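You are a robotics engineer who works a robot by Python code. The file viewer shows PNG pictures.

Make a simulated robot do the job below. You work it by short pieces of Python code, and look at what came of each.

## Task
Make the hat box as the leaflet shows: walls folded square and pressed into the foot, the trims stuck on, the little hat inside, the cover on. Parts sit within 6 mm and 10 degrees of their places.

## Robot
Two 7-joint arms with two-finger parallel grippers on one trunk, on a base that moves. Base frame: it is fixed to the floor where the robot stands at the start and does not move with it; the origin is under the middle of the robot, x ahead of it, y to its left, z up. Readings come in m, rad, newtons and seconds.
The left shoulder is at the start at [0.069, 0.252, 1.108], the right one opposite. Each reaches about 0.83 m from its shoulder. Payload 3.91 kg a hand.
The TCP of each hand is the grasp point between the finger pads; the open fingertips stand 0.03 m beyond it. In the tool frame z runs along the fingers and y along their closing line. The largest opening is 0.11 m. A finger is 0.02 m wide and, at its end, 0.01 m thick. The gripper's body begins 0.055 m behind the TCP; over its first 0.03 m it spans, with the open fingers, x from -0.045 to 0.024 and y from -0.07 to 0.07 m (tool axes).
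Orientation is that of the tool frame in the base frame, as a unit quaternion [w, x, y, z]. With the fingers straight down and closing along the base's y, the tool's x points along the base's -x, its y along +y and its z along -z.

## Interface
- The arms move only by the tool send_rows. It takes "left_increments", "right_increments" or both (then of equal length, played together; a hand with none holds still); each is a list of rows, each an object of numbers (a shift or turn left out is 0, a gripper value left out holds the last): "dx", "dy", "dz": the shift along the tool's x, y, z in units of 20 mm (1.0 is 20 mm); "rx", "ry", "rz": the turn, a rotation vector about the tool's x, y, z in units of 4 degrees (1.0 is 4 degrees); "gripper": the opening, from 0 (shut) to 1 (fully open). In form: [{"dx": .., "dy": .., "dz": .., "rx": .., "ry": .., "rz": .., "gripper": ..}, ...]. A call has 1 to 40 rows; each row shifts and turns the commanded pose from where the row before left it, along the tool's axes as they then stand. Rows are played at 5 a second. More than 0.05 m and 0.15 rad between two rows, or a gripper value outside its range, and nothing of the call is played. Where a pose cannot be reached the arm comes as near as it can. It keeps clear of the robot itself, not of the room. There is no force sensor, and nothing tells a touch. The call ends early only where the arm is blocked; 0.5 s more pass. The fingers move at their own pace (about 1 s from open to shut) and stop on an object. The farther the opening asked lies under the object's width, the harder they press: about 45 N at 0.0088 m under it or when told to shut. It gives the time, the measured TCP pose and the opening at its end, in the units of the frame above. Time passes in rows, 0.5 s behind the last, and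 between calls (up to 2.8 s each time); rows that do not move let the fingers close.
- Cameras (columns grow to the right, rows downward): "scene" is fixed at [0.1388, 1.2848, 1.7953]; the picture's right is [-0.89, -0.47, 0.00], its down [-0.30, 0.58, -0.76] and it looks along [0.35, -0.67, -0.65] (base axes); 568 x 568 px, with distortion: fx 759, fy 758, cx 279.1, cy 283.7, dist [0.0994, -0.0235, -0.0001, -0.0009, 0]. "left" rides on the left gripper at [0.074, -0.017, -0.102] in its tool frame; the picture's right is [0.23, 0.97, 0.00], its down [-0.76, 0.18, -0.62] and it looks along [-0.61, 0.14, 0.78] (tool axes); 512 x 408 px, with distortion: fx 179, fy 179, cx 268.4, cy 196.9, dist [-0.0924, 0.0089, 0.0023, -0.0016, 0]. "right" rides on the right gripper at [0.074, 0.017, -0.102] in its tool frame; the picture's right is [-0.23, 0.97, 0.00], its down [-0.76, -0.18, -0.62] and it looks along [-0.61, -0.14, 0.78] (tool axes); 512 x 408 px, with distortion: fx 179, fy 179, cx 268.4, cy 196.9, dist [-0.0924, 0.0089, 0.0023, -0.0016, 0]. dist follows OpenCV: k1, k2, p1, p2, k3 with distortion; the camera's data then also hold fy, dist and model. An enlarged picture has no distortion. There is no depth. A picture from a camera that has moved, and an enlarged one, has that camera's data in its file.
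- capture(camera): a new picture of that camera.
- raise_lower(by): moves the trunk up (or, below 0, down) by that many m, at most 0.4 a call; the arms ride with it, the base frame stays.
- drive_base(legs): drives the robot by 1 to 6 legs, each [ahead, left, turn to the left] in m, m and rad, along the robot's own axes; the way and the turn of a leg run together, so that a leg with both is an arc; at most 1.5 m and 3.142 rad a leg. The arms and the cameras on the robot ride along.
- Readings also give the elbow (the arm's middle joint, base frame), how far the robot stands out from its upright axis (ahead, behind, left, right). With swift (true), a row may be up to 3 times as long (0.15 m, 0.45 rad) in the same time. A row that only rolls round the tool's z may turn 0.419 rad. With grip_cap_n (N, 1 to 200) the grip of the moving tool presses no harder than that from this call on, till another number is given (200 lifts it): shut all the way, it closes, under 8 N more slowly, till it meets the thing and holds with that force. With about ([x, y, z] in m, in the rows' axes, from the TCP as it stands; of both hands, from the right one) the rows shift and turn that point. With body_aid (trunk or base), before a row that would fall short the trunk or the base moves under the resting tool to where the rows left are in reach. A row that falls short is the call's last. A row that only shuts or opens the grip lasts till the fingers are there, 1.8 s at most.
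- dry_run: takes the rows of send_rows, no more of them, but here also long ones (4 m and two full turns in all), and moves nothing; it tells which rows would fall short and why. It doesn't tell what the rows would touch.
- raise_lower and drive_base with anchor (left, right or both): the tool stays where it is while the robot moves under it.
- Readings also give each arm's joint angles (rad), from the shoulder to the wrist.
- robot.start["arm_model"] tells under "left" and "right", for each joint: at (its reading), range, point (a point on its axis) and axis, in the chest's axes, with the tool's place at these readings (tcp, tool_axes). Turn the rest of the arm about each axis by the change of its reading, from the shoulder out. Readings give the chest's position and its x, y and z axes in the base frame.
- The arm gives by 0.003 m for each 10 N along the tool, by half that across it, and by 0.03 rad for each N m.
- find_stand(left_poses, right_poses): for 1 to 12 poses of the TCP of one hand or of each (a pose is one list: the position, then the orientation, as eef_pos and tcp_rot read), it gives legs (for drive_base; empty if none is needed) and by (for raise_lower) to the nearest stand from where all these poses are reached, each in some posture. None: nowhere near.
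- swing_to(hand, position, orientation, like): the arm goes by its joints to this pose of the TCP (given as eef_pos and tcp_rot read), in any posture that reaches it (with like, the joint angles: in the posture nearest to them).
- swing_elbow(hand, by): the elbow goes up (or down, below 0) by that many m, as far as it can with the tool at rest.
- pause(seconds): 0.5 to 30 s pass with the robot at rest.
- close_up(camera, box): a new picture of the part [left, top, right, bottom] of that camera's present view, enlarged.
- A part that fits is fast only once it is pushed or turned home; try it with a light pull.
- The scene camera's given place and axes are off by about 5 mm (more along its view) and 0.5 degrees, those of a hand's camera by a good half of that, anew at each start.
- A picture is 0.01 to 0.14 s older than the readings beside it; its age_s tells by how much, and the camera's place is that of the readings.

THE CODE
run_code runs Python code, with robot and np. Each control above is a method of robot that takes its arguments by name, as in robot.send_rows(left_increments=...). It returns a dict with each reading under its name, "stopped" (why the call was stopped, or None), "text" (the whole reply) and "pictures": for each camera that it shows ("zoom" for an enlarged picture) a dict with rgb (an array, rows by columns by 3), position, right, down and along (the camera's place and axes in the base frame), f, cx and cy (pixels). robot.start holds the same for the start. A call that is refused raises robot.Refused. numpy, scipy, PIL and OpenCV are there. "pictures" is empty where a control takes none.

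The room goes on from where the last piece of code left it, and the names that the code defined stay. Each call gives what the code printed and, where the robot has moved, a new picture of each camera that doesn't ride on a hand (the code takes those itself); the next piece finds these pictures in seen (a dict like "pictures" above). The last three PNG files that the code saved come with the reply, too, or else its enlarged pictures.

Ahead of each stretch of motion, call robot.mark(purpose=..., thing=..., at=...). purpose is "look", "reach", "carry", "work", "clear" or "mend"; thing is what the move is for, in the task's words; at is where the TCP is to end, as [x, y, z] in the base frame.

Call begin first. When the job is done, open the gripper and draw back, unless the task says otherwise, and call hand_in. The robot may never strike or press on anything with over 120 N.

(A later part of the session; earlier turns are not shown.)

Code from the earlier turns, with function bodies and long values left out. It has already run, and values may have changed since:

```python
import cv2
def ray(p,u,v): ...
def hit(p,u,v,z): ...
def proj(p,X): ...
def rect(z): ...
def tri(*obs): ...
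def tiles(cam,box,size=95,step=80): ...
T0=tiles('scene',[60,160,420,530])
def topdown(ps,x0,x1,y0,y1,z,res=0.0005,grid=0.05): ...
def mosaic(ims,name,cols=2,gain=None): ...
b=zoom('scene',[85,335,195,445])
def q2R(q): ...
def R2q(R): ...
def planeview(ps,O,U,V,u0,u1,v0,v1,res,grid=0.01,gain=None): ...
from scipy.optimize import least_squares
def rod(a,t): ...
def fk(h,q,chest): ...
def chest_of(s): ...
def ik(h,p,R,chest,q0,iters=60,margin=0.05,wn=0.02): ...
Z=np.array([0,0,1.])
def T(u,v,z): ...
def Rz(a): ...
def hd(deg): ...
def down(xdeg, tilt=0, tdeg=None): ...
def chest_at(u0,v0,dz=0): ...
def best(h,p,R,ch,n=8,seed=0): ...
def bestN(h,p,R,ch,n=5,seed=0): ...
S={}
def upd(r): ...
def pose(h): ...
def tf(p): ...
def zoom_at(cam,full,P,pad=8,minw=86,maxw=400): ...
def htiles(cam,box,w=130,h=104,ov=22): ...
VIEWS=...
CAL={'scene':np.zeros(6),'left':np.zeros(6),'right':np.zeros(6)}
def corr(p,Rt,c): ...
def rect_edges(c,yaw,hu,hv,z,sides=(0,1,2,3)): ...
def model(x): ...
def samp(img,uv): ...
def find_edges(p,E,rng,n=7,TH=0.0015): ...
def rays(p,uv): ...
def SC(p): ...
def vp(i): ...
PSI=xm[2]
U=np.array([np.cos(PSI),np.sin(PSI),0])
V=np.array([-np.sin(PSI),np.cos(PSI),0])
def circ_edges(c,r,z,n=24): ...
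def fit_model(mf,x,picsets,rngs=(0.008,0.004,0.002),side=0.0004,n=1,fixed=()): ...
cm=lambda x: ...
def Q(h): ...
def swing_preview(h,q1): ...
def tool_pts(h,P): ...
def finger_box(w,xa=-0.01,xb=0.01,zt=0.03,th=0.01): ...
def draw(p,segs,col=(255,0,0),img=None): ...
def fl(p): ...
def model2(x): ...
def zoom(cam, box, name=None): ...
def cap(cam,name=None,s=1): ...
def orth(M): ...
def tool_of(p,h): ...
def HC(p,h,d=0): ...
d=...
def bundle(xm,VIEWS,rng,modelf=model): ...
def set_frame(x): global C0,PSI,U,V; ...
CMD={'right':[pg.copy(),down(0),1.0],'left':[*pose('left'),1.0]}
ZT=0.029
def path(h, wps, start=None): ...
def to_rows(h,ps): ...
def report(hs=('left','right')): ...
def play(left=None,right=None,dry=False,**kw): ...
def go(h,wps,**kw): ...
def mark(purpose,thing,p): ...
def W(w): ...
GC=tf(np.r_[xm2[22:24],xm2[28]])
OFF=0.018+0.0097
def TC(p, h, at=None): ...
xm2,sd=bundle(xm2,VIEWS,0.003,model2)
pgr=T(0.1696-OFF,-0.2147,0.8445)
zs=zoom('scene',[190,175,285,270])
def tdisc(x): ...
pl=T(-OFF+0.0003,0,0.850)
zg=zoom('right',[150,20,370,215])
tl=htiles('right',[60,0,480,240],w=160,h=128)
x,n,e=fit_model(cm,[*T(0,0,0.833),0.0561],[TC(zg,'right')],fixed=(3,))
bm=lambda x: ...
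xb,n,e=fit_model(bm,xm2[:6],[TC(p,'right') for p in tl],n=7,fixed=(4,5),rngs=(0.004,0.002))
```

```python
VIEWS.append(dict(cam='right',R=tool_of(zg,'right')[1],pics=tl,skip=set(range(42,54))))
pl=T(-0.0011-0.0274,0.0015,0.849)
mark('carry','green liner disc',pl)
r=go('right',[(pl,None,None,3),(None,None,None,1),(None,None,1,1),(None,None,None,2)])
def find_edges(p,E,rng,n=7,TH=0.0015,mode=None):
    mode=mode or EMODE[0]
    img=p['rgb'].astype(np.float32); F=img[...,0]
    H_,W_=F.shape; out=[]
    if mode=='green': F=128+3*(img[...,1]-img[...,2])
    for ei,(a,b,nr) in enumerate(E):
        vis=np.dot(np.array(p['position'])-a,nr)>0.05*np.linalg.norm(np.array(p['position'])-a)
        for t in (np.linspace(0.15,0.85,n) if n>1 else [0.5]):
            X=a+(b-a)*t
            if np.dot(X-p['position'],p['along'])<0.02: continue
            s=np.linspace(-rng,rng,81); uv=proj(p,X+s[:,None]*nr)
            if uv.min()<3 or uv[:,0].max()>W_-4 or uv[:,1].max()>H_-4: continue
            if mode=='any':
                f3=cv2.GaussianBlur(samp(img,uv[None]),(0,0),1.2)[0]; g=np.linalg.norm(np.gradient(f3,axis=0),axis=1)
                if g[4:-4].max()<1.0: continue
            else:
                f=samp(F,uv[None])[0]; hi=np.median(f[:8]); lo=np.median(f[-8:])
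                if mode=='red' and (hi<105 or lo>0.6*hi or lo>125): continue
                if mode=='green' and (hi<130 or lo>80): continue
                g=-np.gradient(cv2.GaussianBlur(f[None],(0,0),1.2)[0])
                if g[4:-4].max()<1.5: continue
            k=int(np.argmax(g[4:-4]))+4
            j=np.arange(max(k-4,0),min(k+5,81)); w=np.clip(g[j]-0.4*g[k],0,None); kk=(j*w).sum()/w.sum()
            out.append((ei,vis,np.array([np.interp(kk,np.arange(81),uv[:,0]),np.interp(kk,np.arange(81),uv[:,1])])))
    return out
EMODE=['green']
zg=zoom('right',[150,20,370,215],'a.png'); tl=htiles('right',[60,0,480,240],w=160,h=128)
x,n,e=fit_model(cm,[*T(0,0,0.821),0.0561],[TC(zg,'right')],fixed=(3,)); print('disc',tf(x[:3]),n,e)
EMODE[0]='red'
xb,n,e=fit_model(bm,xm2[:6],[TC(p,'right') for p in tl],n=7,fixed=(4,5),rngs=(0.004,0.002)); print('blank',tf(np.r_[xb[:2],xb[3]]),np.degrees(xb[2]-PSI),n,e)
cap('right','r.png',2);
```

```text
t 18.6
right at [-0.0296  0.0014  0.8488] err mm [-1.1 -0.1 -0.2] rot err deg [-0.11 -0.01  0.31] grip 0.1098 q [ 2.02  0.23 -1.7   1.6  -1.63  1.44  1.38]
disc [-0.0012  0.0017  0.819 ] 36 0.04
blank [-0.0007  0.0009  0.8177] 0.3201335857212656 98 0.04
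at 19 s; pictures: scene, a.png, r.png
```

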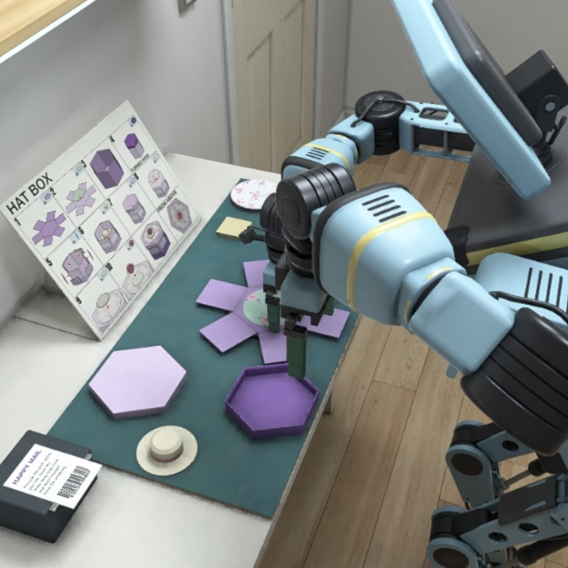

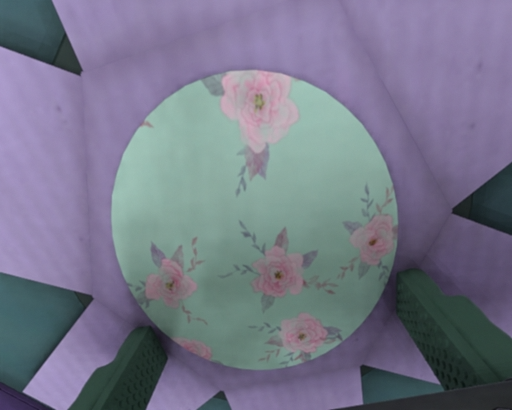

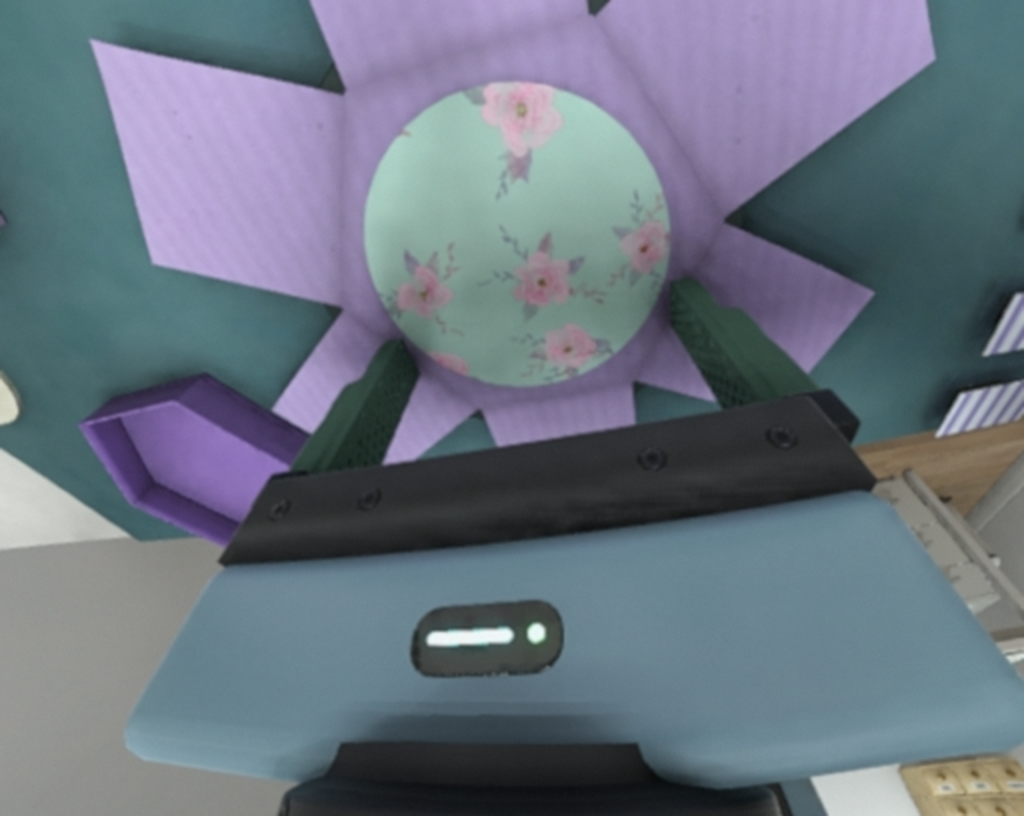

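```python
VIEWS.append(dict(cam='right',R=tool_of(zg,'right')[1],pics=tl,skip=set(range(42,54))))
xm2,sd=bundle(xm2,VIEWS,0.003,model2); print(xm2[:10],xm2[22:]); print(CAL); print(np.array([v['d'] for v in VIEWS]))
def hexv(c,yaw,a,z): return np.array([[c[0]+a/np.cos(np.pi/6)*np.cos(yaw+(k-0.5)*np.pi/3),c[1]+a/np.cos(np.pi/6)*np.sin(yaw+(k-0.5)*np.pi/3),z] for k in range(6)])
def prism_sil(x,o):
    E=[]; top=hexv(x[:2],x[2],x[3],x[4]); bot=hexv(x[:2],x[2],x[3],x[5])
    for k in range(6):
        nr=np.array([np.cos(x[2]+k*np.pi/3),np.sin(x[2]+k*np.pi/3),0]); Hh=bot if np.dot(o-top[k],nr)>0 else top
        E.append((Hh[k],Hh[(k+1)%6],nr))
    return E
def fit_gen(mf,x,pics,rngs=(0.006,0.003,0.002),n=7,fixed=(),mode='any',ret=False):
    x=np.array(x,float); fr=[i for i in range(len(x)) if i not in fixed]
    for rng in rngs:
        OB=[]
        for p in pics:
            o=find_edges(p,mf(x,p['position']),rng,n=n,mode=mode)
            if o: OB.append((p['position'],np.array([k[0] for k in o]),rays(p,np.array([k[2] for k in o]))))
        def res(y):
            xx=x.copy(); xx[fr]=y; out=[]
            for o,ei,D in OB:
                E=mf(xx,o); A=np.array([e[0] for e in E]); B=np.array([e[1] for e in E])
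                nn=np.cross(D,B[ei]-A[ei]); nn/=np.linalg.norm(nn,axis=1)[:,None]; out.append(((A[ei]-o)*nn).sum(1)/0.0002)
            return np.concatenate(out)
        s=least_squares(res,x[fr],loss='cauchy',x_scale=1e-3); x[fr]=s.x
    return x,len(s.fun),round(float(np.median(abs(s.fun))*0.2),2)
allp=sum([vp(i) for i in range(len(VIEWS))],[])
xc,n,e=fit_gen(prism_sil,[*T(0.147,0.26,0)[:2],PSI,0.071,0.826,0.804],allp,rngs=(0.012,0.008,0.004,0.002),mode='red'); print('cover',tf(np.r_[xc[:2],0]),np.degrees(xc[2]-PSI),xc[3:],n,e)
xf,n,e=fit_gen(prism_sil,[*T(-0.082,0.222,0)[:2],PSI,0.070,0.831,0.804],allp,rngs=(0.008,0.005,0.003,0.002)); print('foot',tf(np.r_[xf[:2],0]),np.degrees(xf[2]-PSI),xf[3:],n,e)
def prism_segs(x):
    t=hexv(x[:2],x[2],x[3],x[4]); b_=hexv(x[:2],x[2],x[3],x[5]); return [(t[k],t[(k+1)%6]) for k in range(6)]+[(b_[k],b_[(k+1)%6]) for k in range(6)]+[(t[k],b_[k]) for k in range(6)]
mosaic([draw(SC(b),prism_segs(xc)),draw(SC(d if isinstance(d,dict) else T0[0]),prism_segs(xf))],'a.png')
zd=zoom('scene',[215,345,325,455]); mosaic([draw(SC(b),prism_segs(xc)),draw(SC(zd),prism_segs(xf))],'a.png')
```

```text
n/med mm [(927, 0.1), (131, 0.17), (381, 0.19), (564, 0.13), (752, 0.12), (671, 0.06), (483, 0.04), (114, 0.03), (102, 0.03)] side 0.0003 finger [0.0291 0.0097]
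[0.6629 0.3389 0.1339 0.8188 0.1451 0.0369 0.8208 0.0171 0.0301 0.1348] [0.86   0.1484 0.0562 0.878  0.0145 0.0602 0.8208]
{'scene': array([-0.0026,  0.0007,  0.0039, -0.0004, -0.0064,  0.0059]), 'left': array([-0.004 ,  0.0012,  0.0018, -0.0002, -0.0009,  0.001 ]), 'right': array([-0.0047, -0.0002,  0.0011,  0.0009, -0.0011, -0.0028])}
[[-0.      0.      0.     -0.     -0.      0.    ]
 [ 0.     -0.001  -0.0004  0.0012 -0.0007  0.0002]
 [-0.0001  0.0002  0.0002 -0.0006  0.0007 -0.0006]
 [ 0.0002 -0.      0.0003 -0.0001  0.0009  0.    ]
 [ 0.0009  0.0017  0.0005 -0.0004  0.0021 -0.0005]
 [ 0.0013  0.0005 -0.0008 -0.0022 -0.0012 -0.0013]
 [-0.0006  0.0012  0.0004 -0.0005 -0.0006 -0.0019]
 [ 0.0013 -0.      0.      0.0012  0.0015  0.0004]
 [-0.0007 -0.0007 -0.0002  0.0001 -0.0008  0.0018]]
cover [0.1495 0.2549 0.    ] 0.030989089851661825 [0.0717 0.8245 0.824 ] 128 0.09
foot [-0.0843  0.2185  0.    ] -1.2900344784661346 [0.0691 0.8314 0.8074] 241 0.15
at 19 s; pictures: a.png
```

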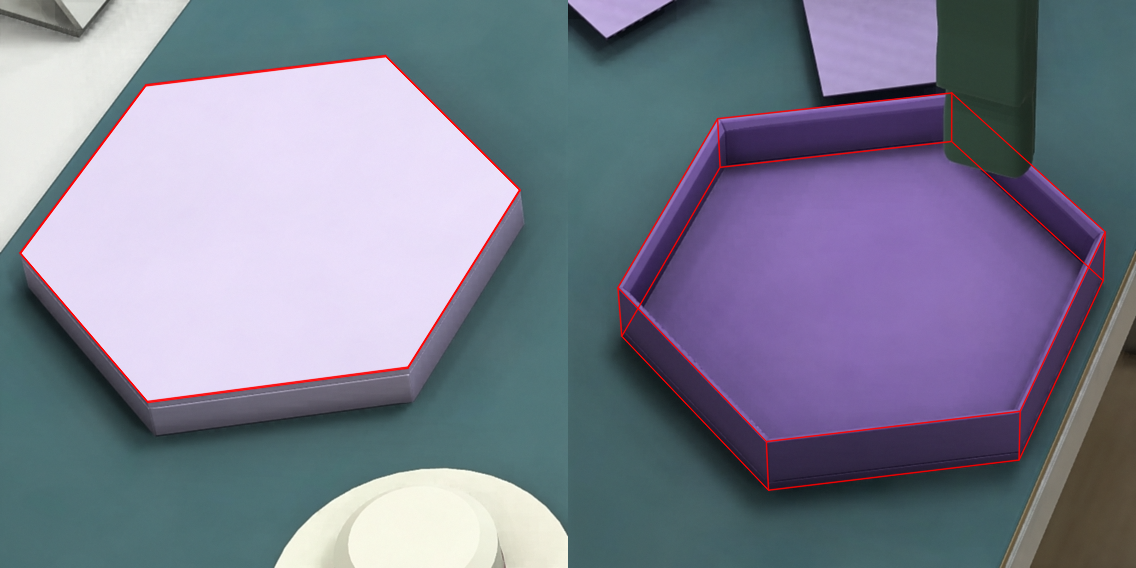

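```python
set_frame(xm2); MATZ=0.807
GF=0.024; FD=-120
RF=down(FD+90,45,FD+180)
def tip2tcp(tip,R,loc): return np.array(tip)-R@np.array(loc)
def fpose(r,z,c=(0,0),R=None,fd=None,t=0):
    R=RF if R is None else R; fd=FD if fd is None else fd
    return tip2tcp(T(c[0],c[1],z)+hd(fd)*r+hd(fd+90)*t,R,[0,GF/2,ZT])
print('y axis',RF[:,1]@hd(FD),RF[2,1])
ps=path('right',[(CMD['right'][0]+0.025*Z,None,None,3),(fpose(0.153,0.835),RF,W(GF),11)])
play(right=ps,dry=True)
mark('reach','wall flap',fpose(0.153,0.835))
r=play(right=ps)
HOFF=0.025
def hpose(deg,z,c=(0,0)): return T(c[0],c[1],z)+hd(deg)*HOFF
pg=hpose(60,1.02)+0.04*V
e,mg,qg,pts=bestN('left',pg,down(60),chest_of(S)); print(e,mg,qg); swing_preview('left',qg)
cap('right','r.png',2);
```

```text
y axis 0.7071067811865475 -0.7071067811865475
dry: every row is in reach
t 22.1
right at [-0.0829 -0.1439  0.8638] err mm [-0.4 -1.  -0.2] rot err deg [ 0.09  0.09 -0.01] grip 0.0677 q [ 1.69  1.13 -1.53  2.31 -2.08  0.68  1.81]
0.0 -0.22924659058204377 [ 2.1768  0.2962 -1.3981  1.4858 -1.4945  1.7779  2.2471]
0.0 tcp [-0.188  0.345  1.139] wrist [-0.19  0.35  1.33] elbow [-0.44  0.52  1.32] z [ 0. -0. -1.]
0.12 tcp [-0.173  0.398  1.128] wrist [-0.19  0.43  1.31] elbow [-0.46  0.56  1.24] z [ 0.11 -0.18 -0.98]
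0.25 tcp [-0.149  0.425  1.095] wrist [-0.17  0.49  1.27] elbow [-0.45  0.59  1.17] z [ 0.17 -0.35 -0.92]
0.38 tcp [-0.113  0.416  1.054] wrist [-0.13  0.51  1.22] elbow [-0.41  0.59  1.1 ] z [ 0.17 -0.48 -0.86]
0.5 tcp [-0.07   0.37   1.021] wrist [-0.08  0.48  1.18] elbow [-0.34  0.57  1.05] z [ 0.11 -0.56 -0.82]
0.62 tcp [-0.03   0.298  1.003] wrist [-0.02  0.4   1.16] elbow [-0.27  0.53  1.04] z [ 0.01 -0.57 -0.82]
0.75 tcp [-0.003  0.213  1.001] wrist [0.02 0.3  1.17] elbow [-0.2   0.48  1.05] z [-0.07 -0.47 -0.88]
0.88 tcp [0.009 0.13  1.008] wrist [0.03 0.18 1.19] elbow [-0.15  0.41  1.09] z [-0.09 -0.28 -0.96]
1.0 tcp [0.013 0.062 1.02 ] wrist [0.01 0.06 1.21] elbow [-0.12  0.33  1.14] z [ 0. -0. -1.]
at 23 s; pictures: scene, r.png
```

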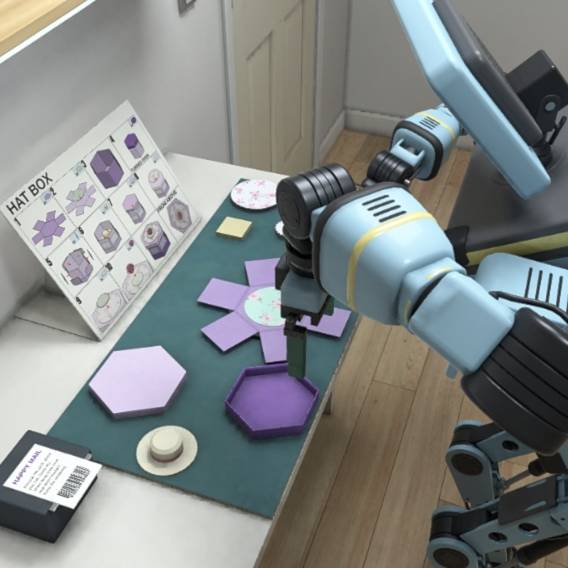

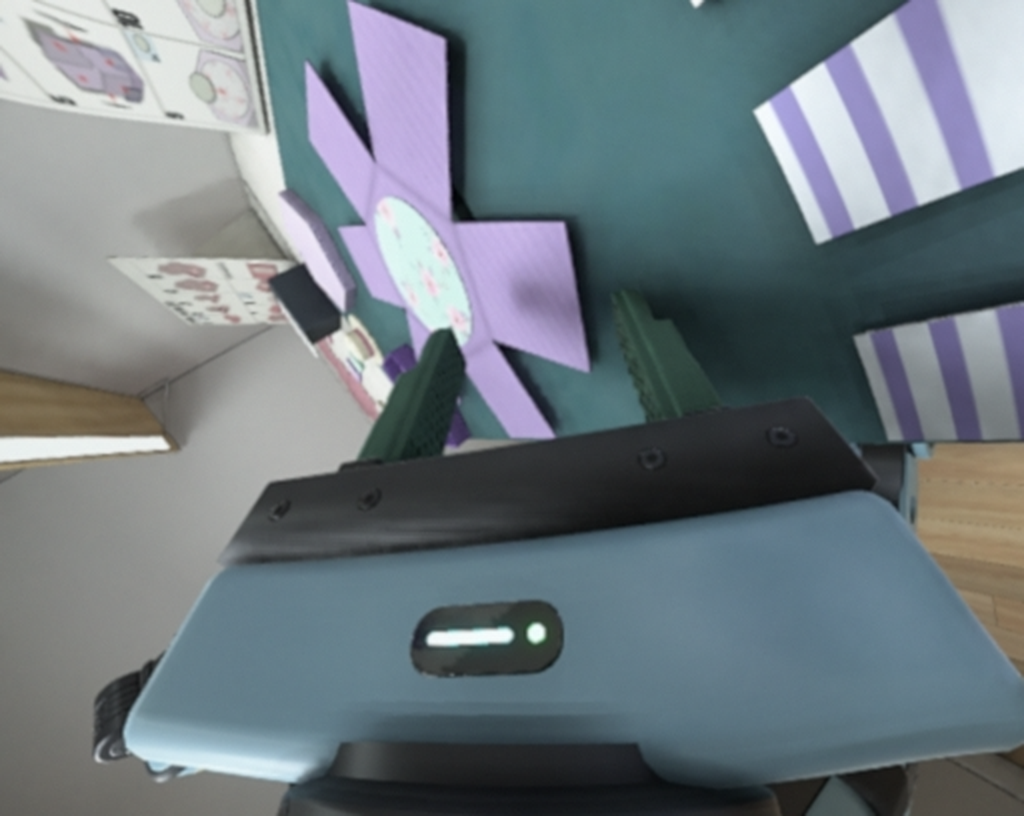

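```python
cap('right','r.png',2)
tlr=htiles('right',[150,0,512,225],w=160,h=128)
VIEWS.append(dict(cam='right',R=tool_of(tlr[0],'right')[1],pics=tlr,skip=set(range(42,66))))
mark('reach','green liner disc',hpose(60,0.846))
r=upd(robot.swing_to(hand='left',position=fl(pg),orientation=R2q(down(60)),like=fl(qg)))
CMD['left']=[pg.copy(),down(60),1.0]; report()
cap('left','l.png',2);
```

```text
Traceback (most recent call last):
  File "code30", line 5, in <module>
    r=upd(robot.swing_to(hand='left',position=fl(pg),orientation=R2q(down(60)),like=fl(qg)))
          ~~~~~~~~~~~~~~^^^^^^^^^^^^^^^^^^^^^^^^^^^^^^^^^^^^^^^^^^^^^^^^^^^^^^^^^^^^^^^^^^^
Refused: it found no way there; nothing moved
at 25 s; pictures: scene, r.png
```

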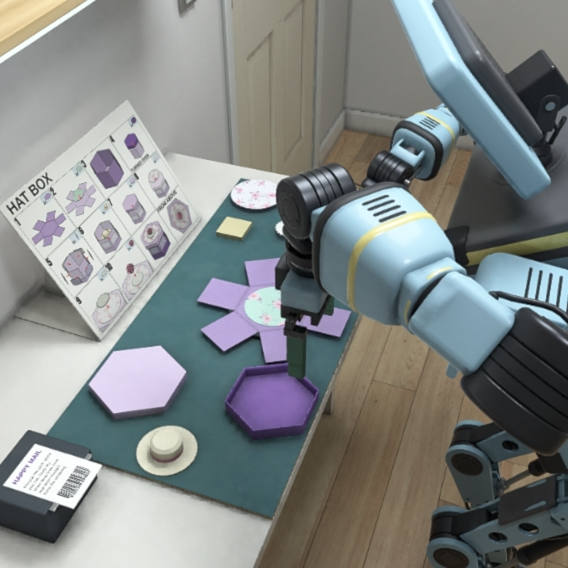

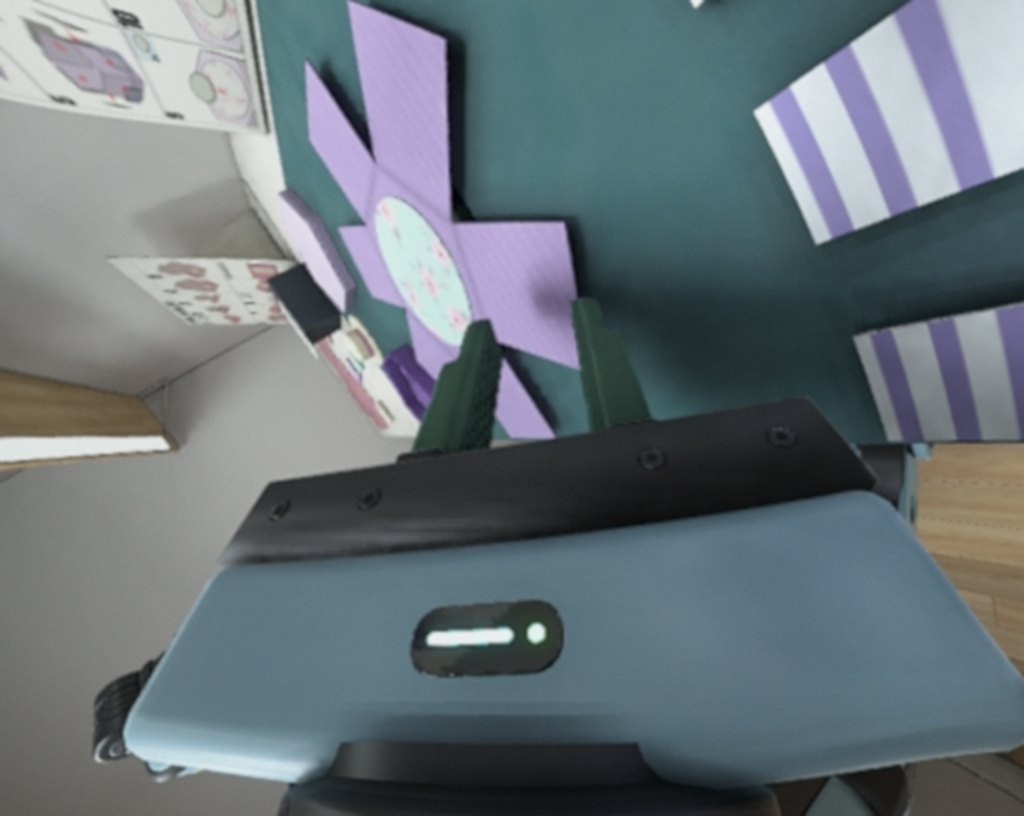

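```python
ok=False
for pg,xd in ((T(0.0,0.12,1.04),0),(T(-0.03,0.2,1.06),-30),(T(-0.03,0.25,1.08),-90)):
    e,mg,qg,pts=bestN('left',pg,down(xd),chest_of(S)); print(e,mg,qg)
    try:
        r=upd(robot.swing_to(hand='left',position=fl(pg),orientation=R2q(down(xd)),like=fl(qg))); ok=True
        CMD['left']=[pg.copy(),down(xd),1.0]; break
    except robot.Refused as ex: print(ex)
report()
cap('left','l.png',2);
```

```text
0.0 -0.3176824348612235 [ 2.3358  0.4729 -1.5561  1.6177 -1.3366  1.6894  1.1548]
it found no way there; nothing moved
0.0 -0.22544766633646107 [ 2.3315  0.7103 -1.4705  1.7963 -1.3217  1.7817  0.5929]
left at [-0.0298  0.2005  1.0602] err mm [0.2 0.5 0.2] rot err deg [ 0.07 -0.25 -0.18] grip 0.1102 q [ 2.3   0.71 -1.46  1.8  -1.34  1.78  0.59]
right at [-0.0833 -0.1441  0.8641] err mm [-0.8 -1.2  0.1] rot err deg [ 0.07 -0.01  0.03] grip 0.0248 q [ 1.7   1.12 -1.57  2.29 -2.09  0.66  1.82]
at 29 s; pictures: scene, l.png
```

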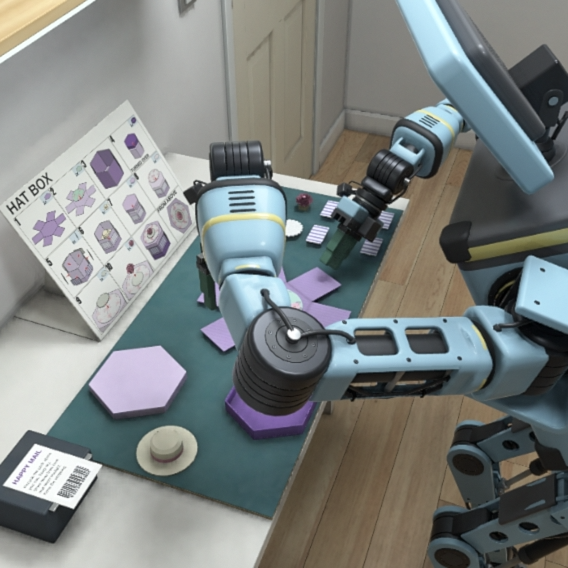

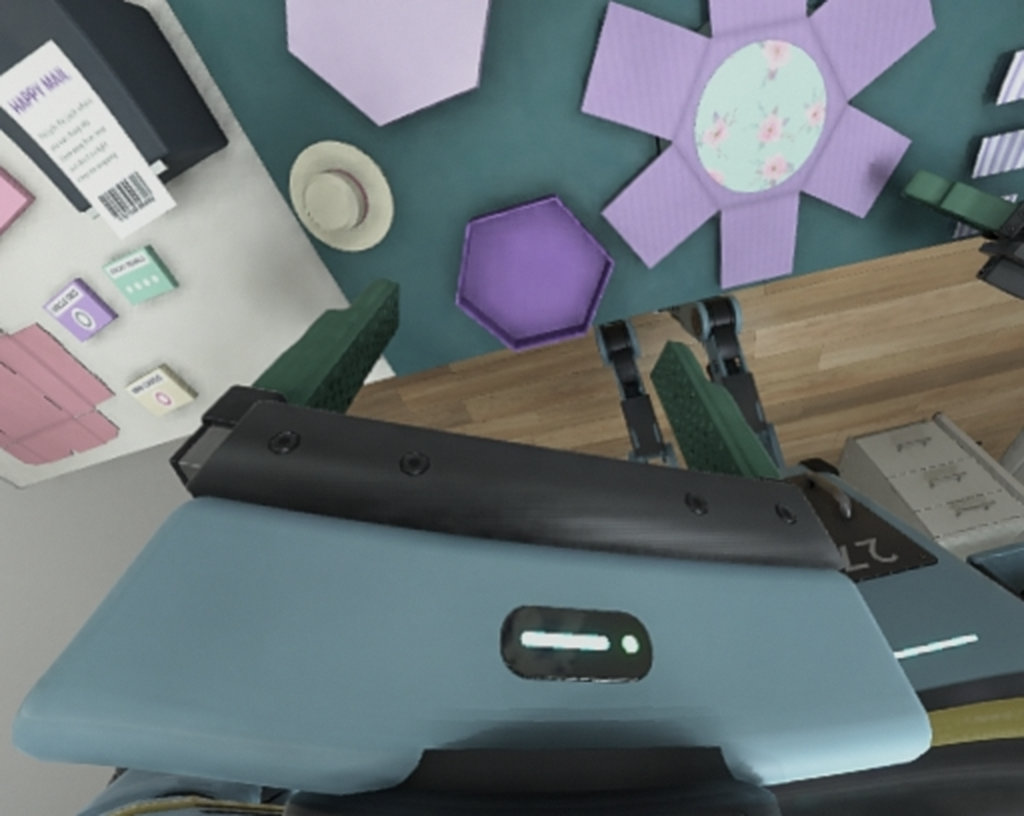

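```python
tll=htiles('left',[130,0,512,185],w=130,h=104)
VIEWS.append(dict(cam='left',R=tool_of(tll[0],'left')[1],pics=tll,skip=set(range(42,66))))
xm2,sd=bundle(xm2,VIEWS,0.003,model2); print(xm2[:10],xm2[22:]); print(CAL); print(np.array([v['d'] for v in VIEWS[-2:]]))
set_frame(xm2)
HG=0.05
mark('work','green liner disc',hpose(60,0.845))
ps=path('left',[(hpose(60,0.885),down(60),W(HG),14),(hpose(60,0.853),None,None,4),(hpose(60,0.845),None,None,3),(None,None,None,3)])
r=play(left=ps,grip_cap_n=200)
cap('left','l.png',2);cap('right','r.png',2);
```

```text
n/med mm [(927, 0.12), (131, 0.16), (381, 0.19), (564, 0.13), (752, 0.12), (670, 0.06), (483, 0.04), (115, 0.03), (101, 0.03), (178, 0.15), (124, 0.09)] side 0.0004 finger [0.0275 0.0097]
[0.6623 0.339  0.1339 0.8201 0.145  0.0368 0.8221 0.0171 0.0301 0.1352] [0.8594 0.1487 0.0561 0.8775 0.0149 0.0601 0.822 ]
{'scene': array([-0.0035, -0.0002,  0.0039, -0.0006, -0.0066,  0.0064]), 'left': array([-0.0039,  0.0008, -0.0001, -0.0016, -0.0002, -0.0011]), 'right': array([-0.0048, -0.0002, -0.0003,  0.0009, -0.0008, -0.0036])}
[[ 0.0015 -0.0002 -0.0013 -0.      0.0005 -0.0023]
 [ 0.0011 -0.0012 -0.0014 -0.0008  0.0013 -0.003 ]]
Traceback (most recent call last):
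  File "code32", line 8, in <module>
    r=play(left=ps,grip_cap_n=200)
  File "code22", line 35, in play
    r=upd(robot.send_rows(**{h+'_increments':to_rows(h,x[i:i+40]) for h,x in ps.items()},**kw))
                                             ~~~~~~~^^^^^^^^^^^^^
  File "code22", line 23, in to_rows
    assert np.linalg.norm(d)<2.5 and (np.linalg.norm(r)<2.148 or (np.linalg.norm(r[:2])<1e-6 and np.linalg.norm(d)<1e-6 and abs(r[2])<5.9)),(h,len(rows),np.linalg.norm(d),np.linalg.norm(r))
           ^^^^^^^^^^^^^^^^^^^^^^^^^^^^^^^^^^^^^^^^^^^^^^^^^^^^^^^^^^^^^^^^^^^^^^^^^^^^^^^^^^^^^^^^^^^^^^^^^^^^^^^^^^^^^^^^^^^^^^^^^^^^^^^^
AssertionError: ('left', 5, np.float64(1.1930325965121633), np.float64(2.295908445821686))
at 29 s; pictures: 190_zoom.png, 191_zoom.png, 192_zoom.png
```

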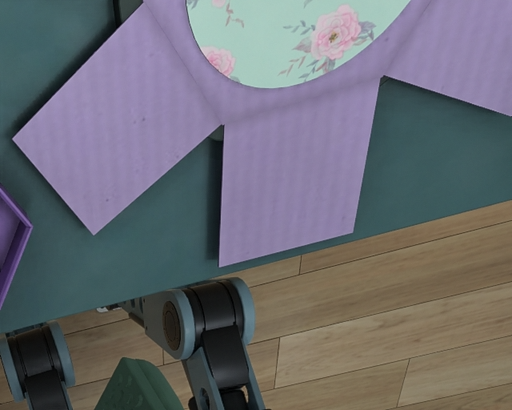

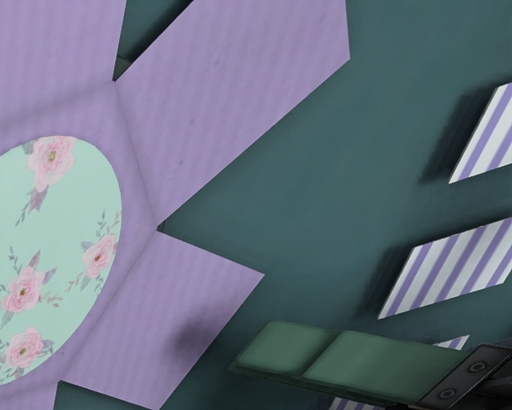

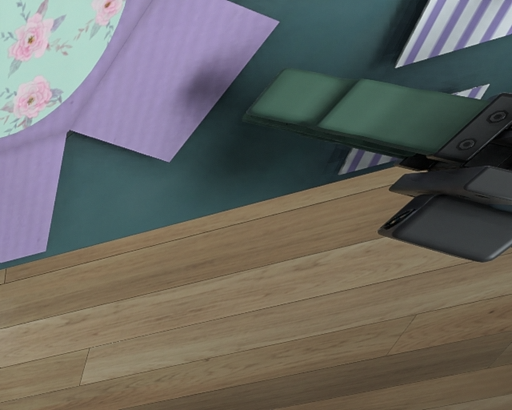

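```python
ZT=0.0275; MATZ=0.8084; BZ=0.8201
ps=path('left',[(hpose(60,0.885),down(60),W(HG),16),(hpose(60,0.853),None,None,4),(hpose(60,0.845),None,None,3),(None,None,None,3)])
r=play(left=ps,grip_cap_n=200); report(['right'])
cap('left','l.png',2);cap('right','r.png',2);
```

```text
t 34.4
left at [0.014  0.0223 0.8503] err mm [1.5 0.6 5.3] rot err deg [0.03 0.16 0.01] grip 0.0497 q [ 2.02  0.19 -1.72  1.41 -1.6   1.41  2.27]
right at [-0.0833 -0.1425  0.8641] err mm [-1.4  0.5  0.1] rot err deg [ 0.07 -0.01  0.03] grip 0.0248 q [ 1.7   1.13 -1.56  2.29 -2.09  0.66  1.82]
at 34 s; pictures: scene, l.png, r.png
```

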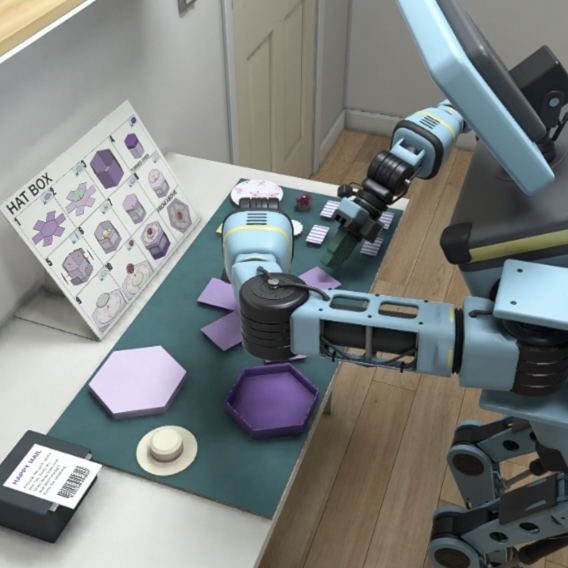

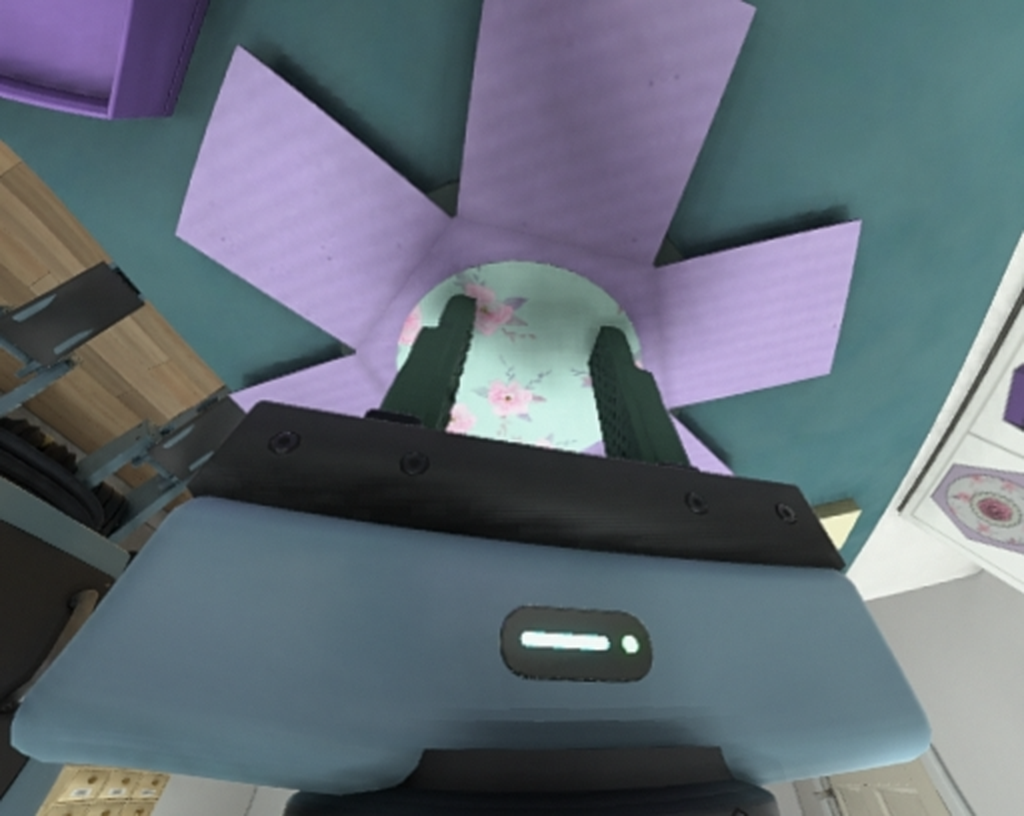

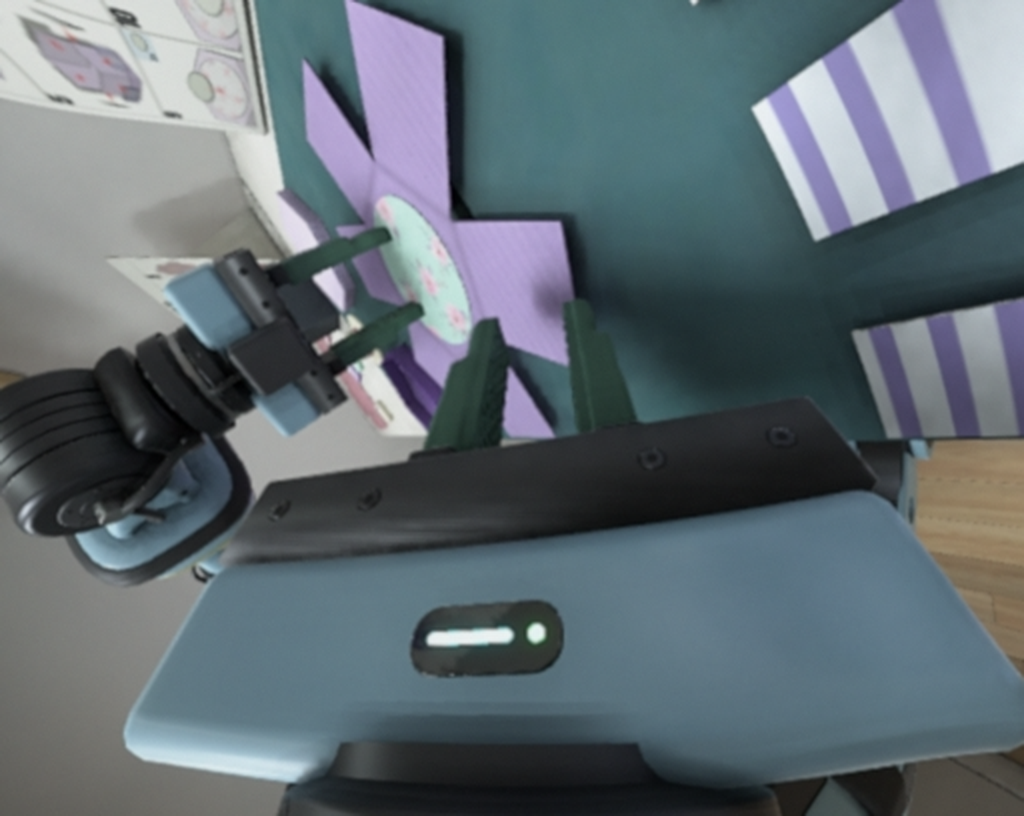

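```python
AP=0.0650; LW=0.080; HZ=BZ-0.0006
tlr=htiles('right',[150,0,330,225],w=160,h=128)
xb,n,e=fit_model(bm,xm2[:6],[TC(p,'right') for p in tlr],n=7,fixed=(4,5),rngs=(0.004,0.002)); cb=tf(np.r_[xb[:2],xb[3]]); print('blank',cb,np.degrees(xb[2]-PSI),n,e)
tll=htiles('left',[80,0,450,215],w=160,h=128)
xb,n,e=fit_model(bm,xm2[:6],[HC(p,'left') for p in tll],n=7,fixed=(4,5),rngs=(0.004,0.002)); print('blank L',tf(np.r_[xb[:2],xb[3]]),np.degrees(xb[2]-PSI),n,e)
EMODE[0]='green'; x,n,e=fit_model(cm,[*T(0,0,0.8215),0.0561],[HC(p,'left') for p in tll],fixed=(3,),rngs=(0.004,0.002)); print('disc L',tf(x[:3]),n,e); EMODE[0]='red'
print('CMD tip',tf(CMD['right'][0]+RF@np.array([0,GF/2,ZT])))
```

```text
blank [-0.0006 -0.0015  0.8204] -0.1610762476327524 201 0.12
blank L [-0.0018 -0.0015  0.821 ] -0.20783453146667075 84 0.08
disc L [-0.0022 -0.0008  0.8213] 29 0.03
CMD tip [-0.0764 -0.1336  0.8361]
at 34 s; pictures: 204_zoom.png, 205_zoom.png, 206_zoom.png
```

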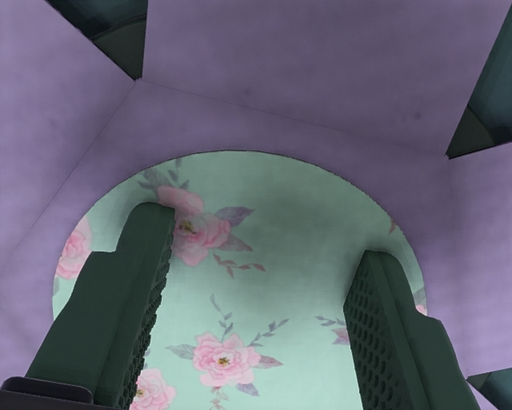

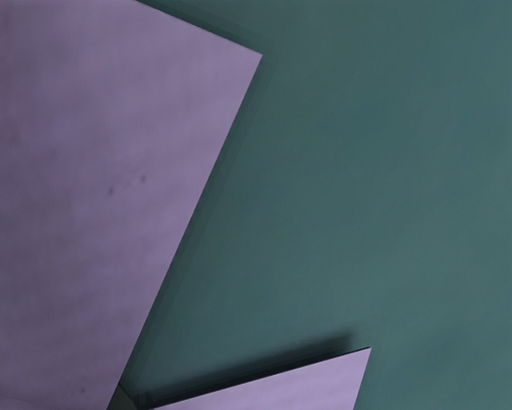

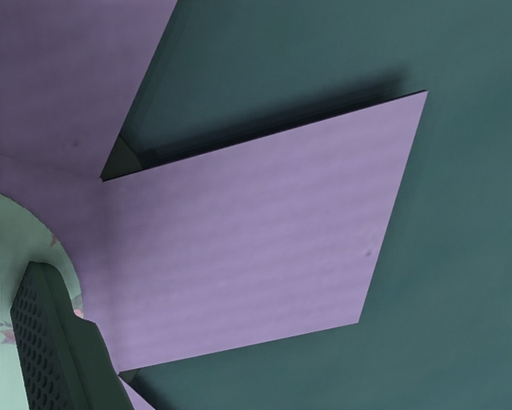

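```python
cB=cb[:2].copy()
def arc(phi,rho,c=None): return fpose(AP+rho*np.cos(np.radians(phi)),HZ+rho*np.sin(np.radians(phi)),cB if c is None else c)
ZH=MATZ+0.0077
mark('work','wall',arc(93,0.069))
r=go('right',[(fpose(0.150,ZH+0.003,cB),RF,W(GF),4),(fpose(0.146,ZH,cB),None,None,2),(fpose(0.1415,ZH+0.0003,cB),None,None,2),(arc(10,0.0755),None,None,3),(arc(28,0.073),None,None,3)])
cap('right','r.png',2); zoom('scene',[280,215,390,325],'s.png');
```

```text
t 38.1
right at [-0.071  -0.1237  0.8816] err mm [-0.2 -0.6 -0.1] rot err deg [ 0.07 -0.01  0.03] grip 0.0248 q [ 1.74  1.06 -1.54  2.28 -2.07  0.72  1.86]
at 38 s; pictures: scene, r.png, s.png
```

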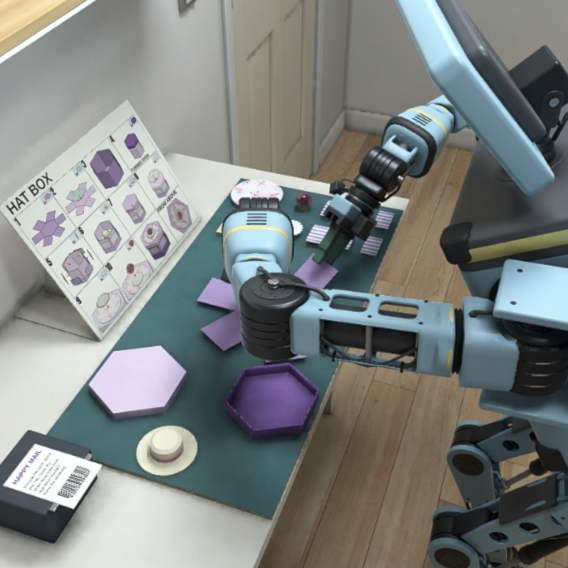

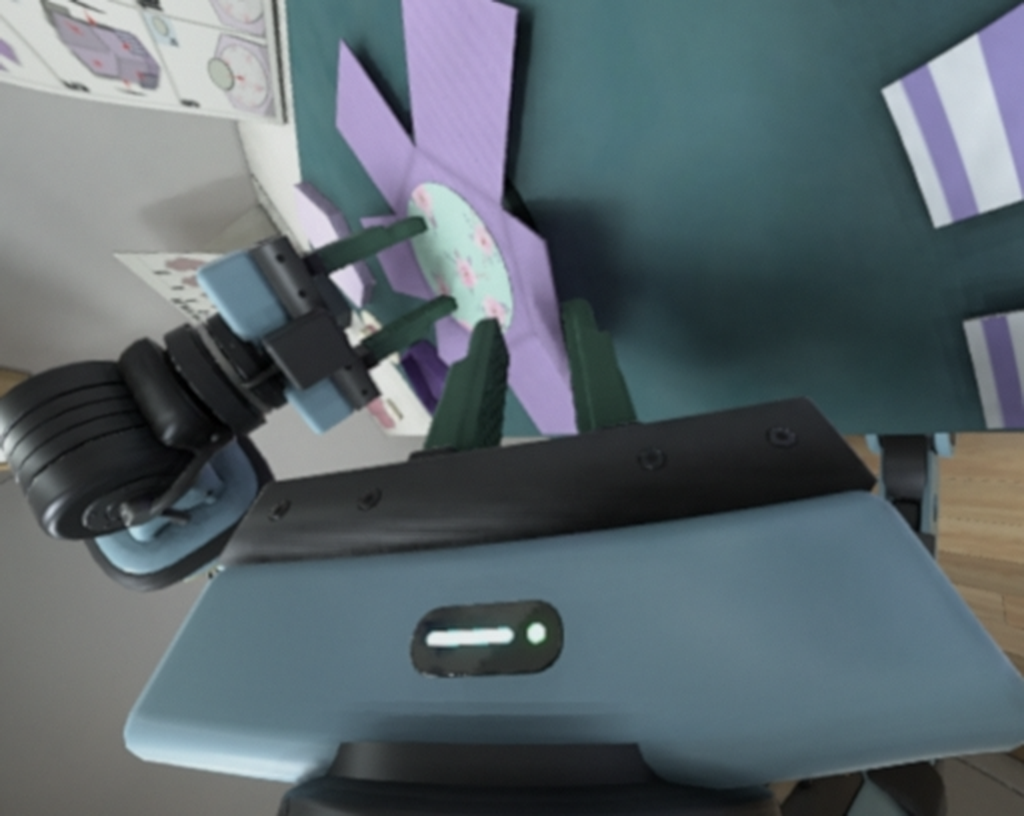

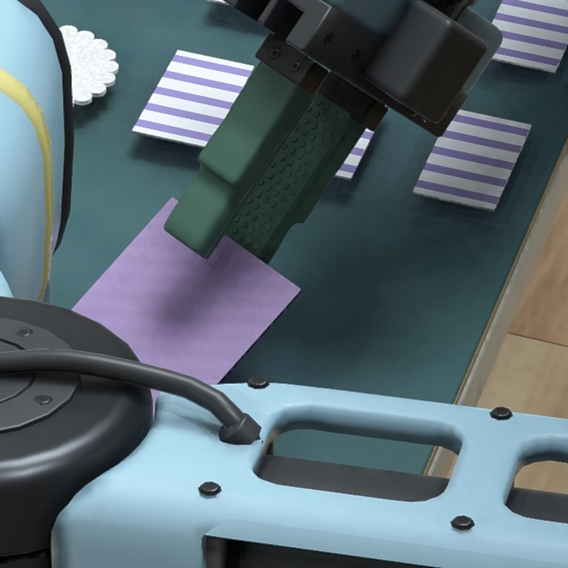

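```python
r=go('right',[(arc(50,0.0705),None,None,3),(arc(75,0.069),None,None,3),(arc(98,0.069),None,None,4),(None,None,None,1)])
pa=zoom('right',[170,60,390,235]); sa=zoom('scene',[260,215,370,325])
mark('clear','wall',fpose(0.125,0.885,cB))
r=go('right',[(fpose(0.09,0.893,cB),None,None,3),(fpose(0.125,0.885,cB),None,None,3)])
pb=zoom('right',[150,40,390,231]); sb=zoom('scene',[260,215,370,325])
mosaic([pa['rgb'],sa['rgb'],pb['rgb'],sb['rgb']],'a.png')
```

```text
t 40.4
right at [-0.0335 -0.0589  0.9161] err mm [0.2 0.  0.3] rot err deg [-0.04  0.05  0.13] grip 0.0248 q [ 1.82  0.82 -1.49  2.15 -2.04  0.83  1.95]
t 41.9
right at [-0.0683 -0.1196  0.9139] err mm [ 0.2 -0.4  1. ] rot err deg [ 0.09  0.09 -0.01] grip 0.0248 q [ 1.8   1.05 -1.5   2.29 -1.99  0.77  1.86]
at 42 s; pictures: scene, a.png
```

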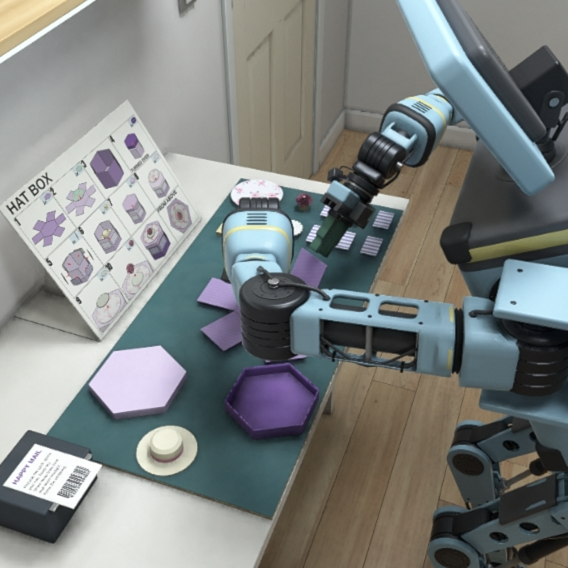

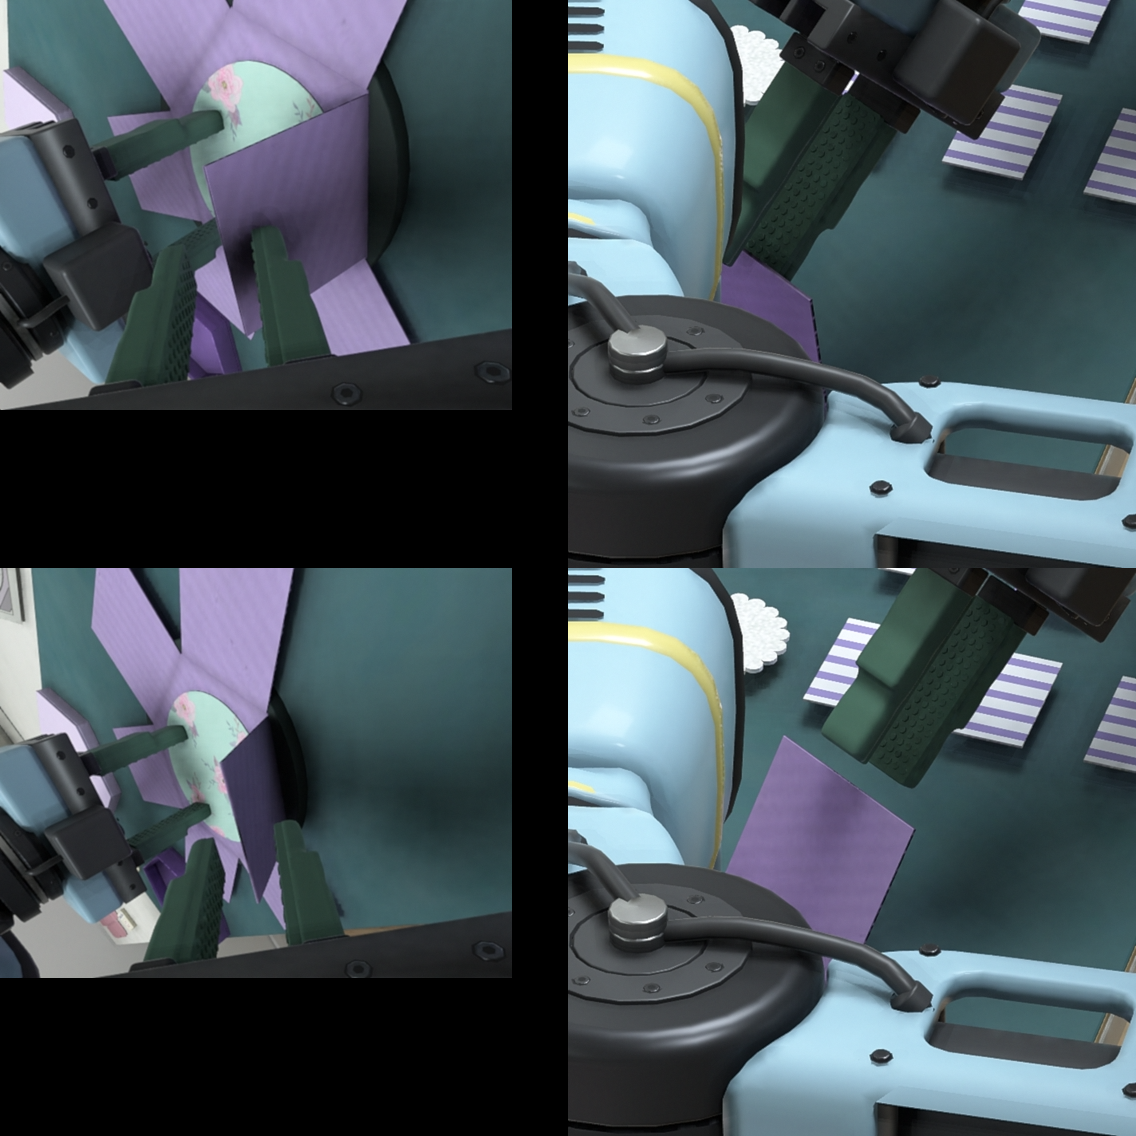

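```python
def wall_corners(deg,phi,c=(0,0),z=None,hw=0.0368):
    z=HZ if z is None else z
    o=T(c[0],c[1],z)+hd(deg)*AP; d=hd(deg)*np.cos(np.radians(phi))+Z*np.sin(np.radians(phi)); t=hd(deg+90)
    return [o-t*hw,o+d*LW-t*hw,o+d*LW+t*hw,o+t*hw]
def wall_from_corner(p,u,v,deg,side,c):
    o,d=ray(p,u,v); ph=np.arange(0,170,0.1)
    ds=[np.linalg.norm(np.cross(wall_corners(deg,a,c)[side]-o,d)) for a in ph]; k=int(np.argmin(ds)); return round(ph[k],1),round(ds[k]*1000,1)
print(wall_from_corner(HC(pa,'right'),205,163,-120,2,cB),wall_from_corner(SC(sa),813-568,301,-120,1,cB))
print(wall_from_corner(HC(pb,'right'),220,763-568,-120,2,cB),wall_from_corner(SC(sb),914-568,829-568,-120,1,cB),wall_from_corner(SC(sb),784-568,736-568,-120,2,cB))
sb2=zoom('scene',[260,215,370,325]); pb2=zoom('right',[150,40,390,231]); mosaic([pb2['rgb'],sb2['rgb']],'a.png')
```

```text
(np.float64(96.7), np.float64(0.8)) (np.float64(97.8), np.float64(1.6))
(np.float64(59.0), np.float64(0.2)) (np.float64(60.0), np.float64(0.2)) (np.float64(59.7), np.float64(0.1))
at 42 s; pictures: a.png
```

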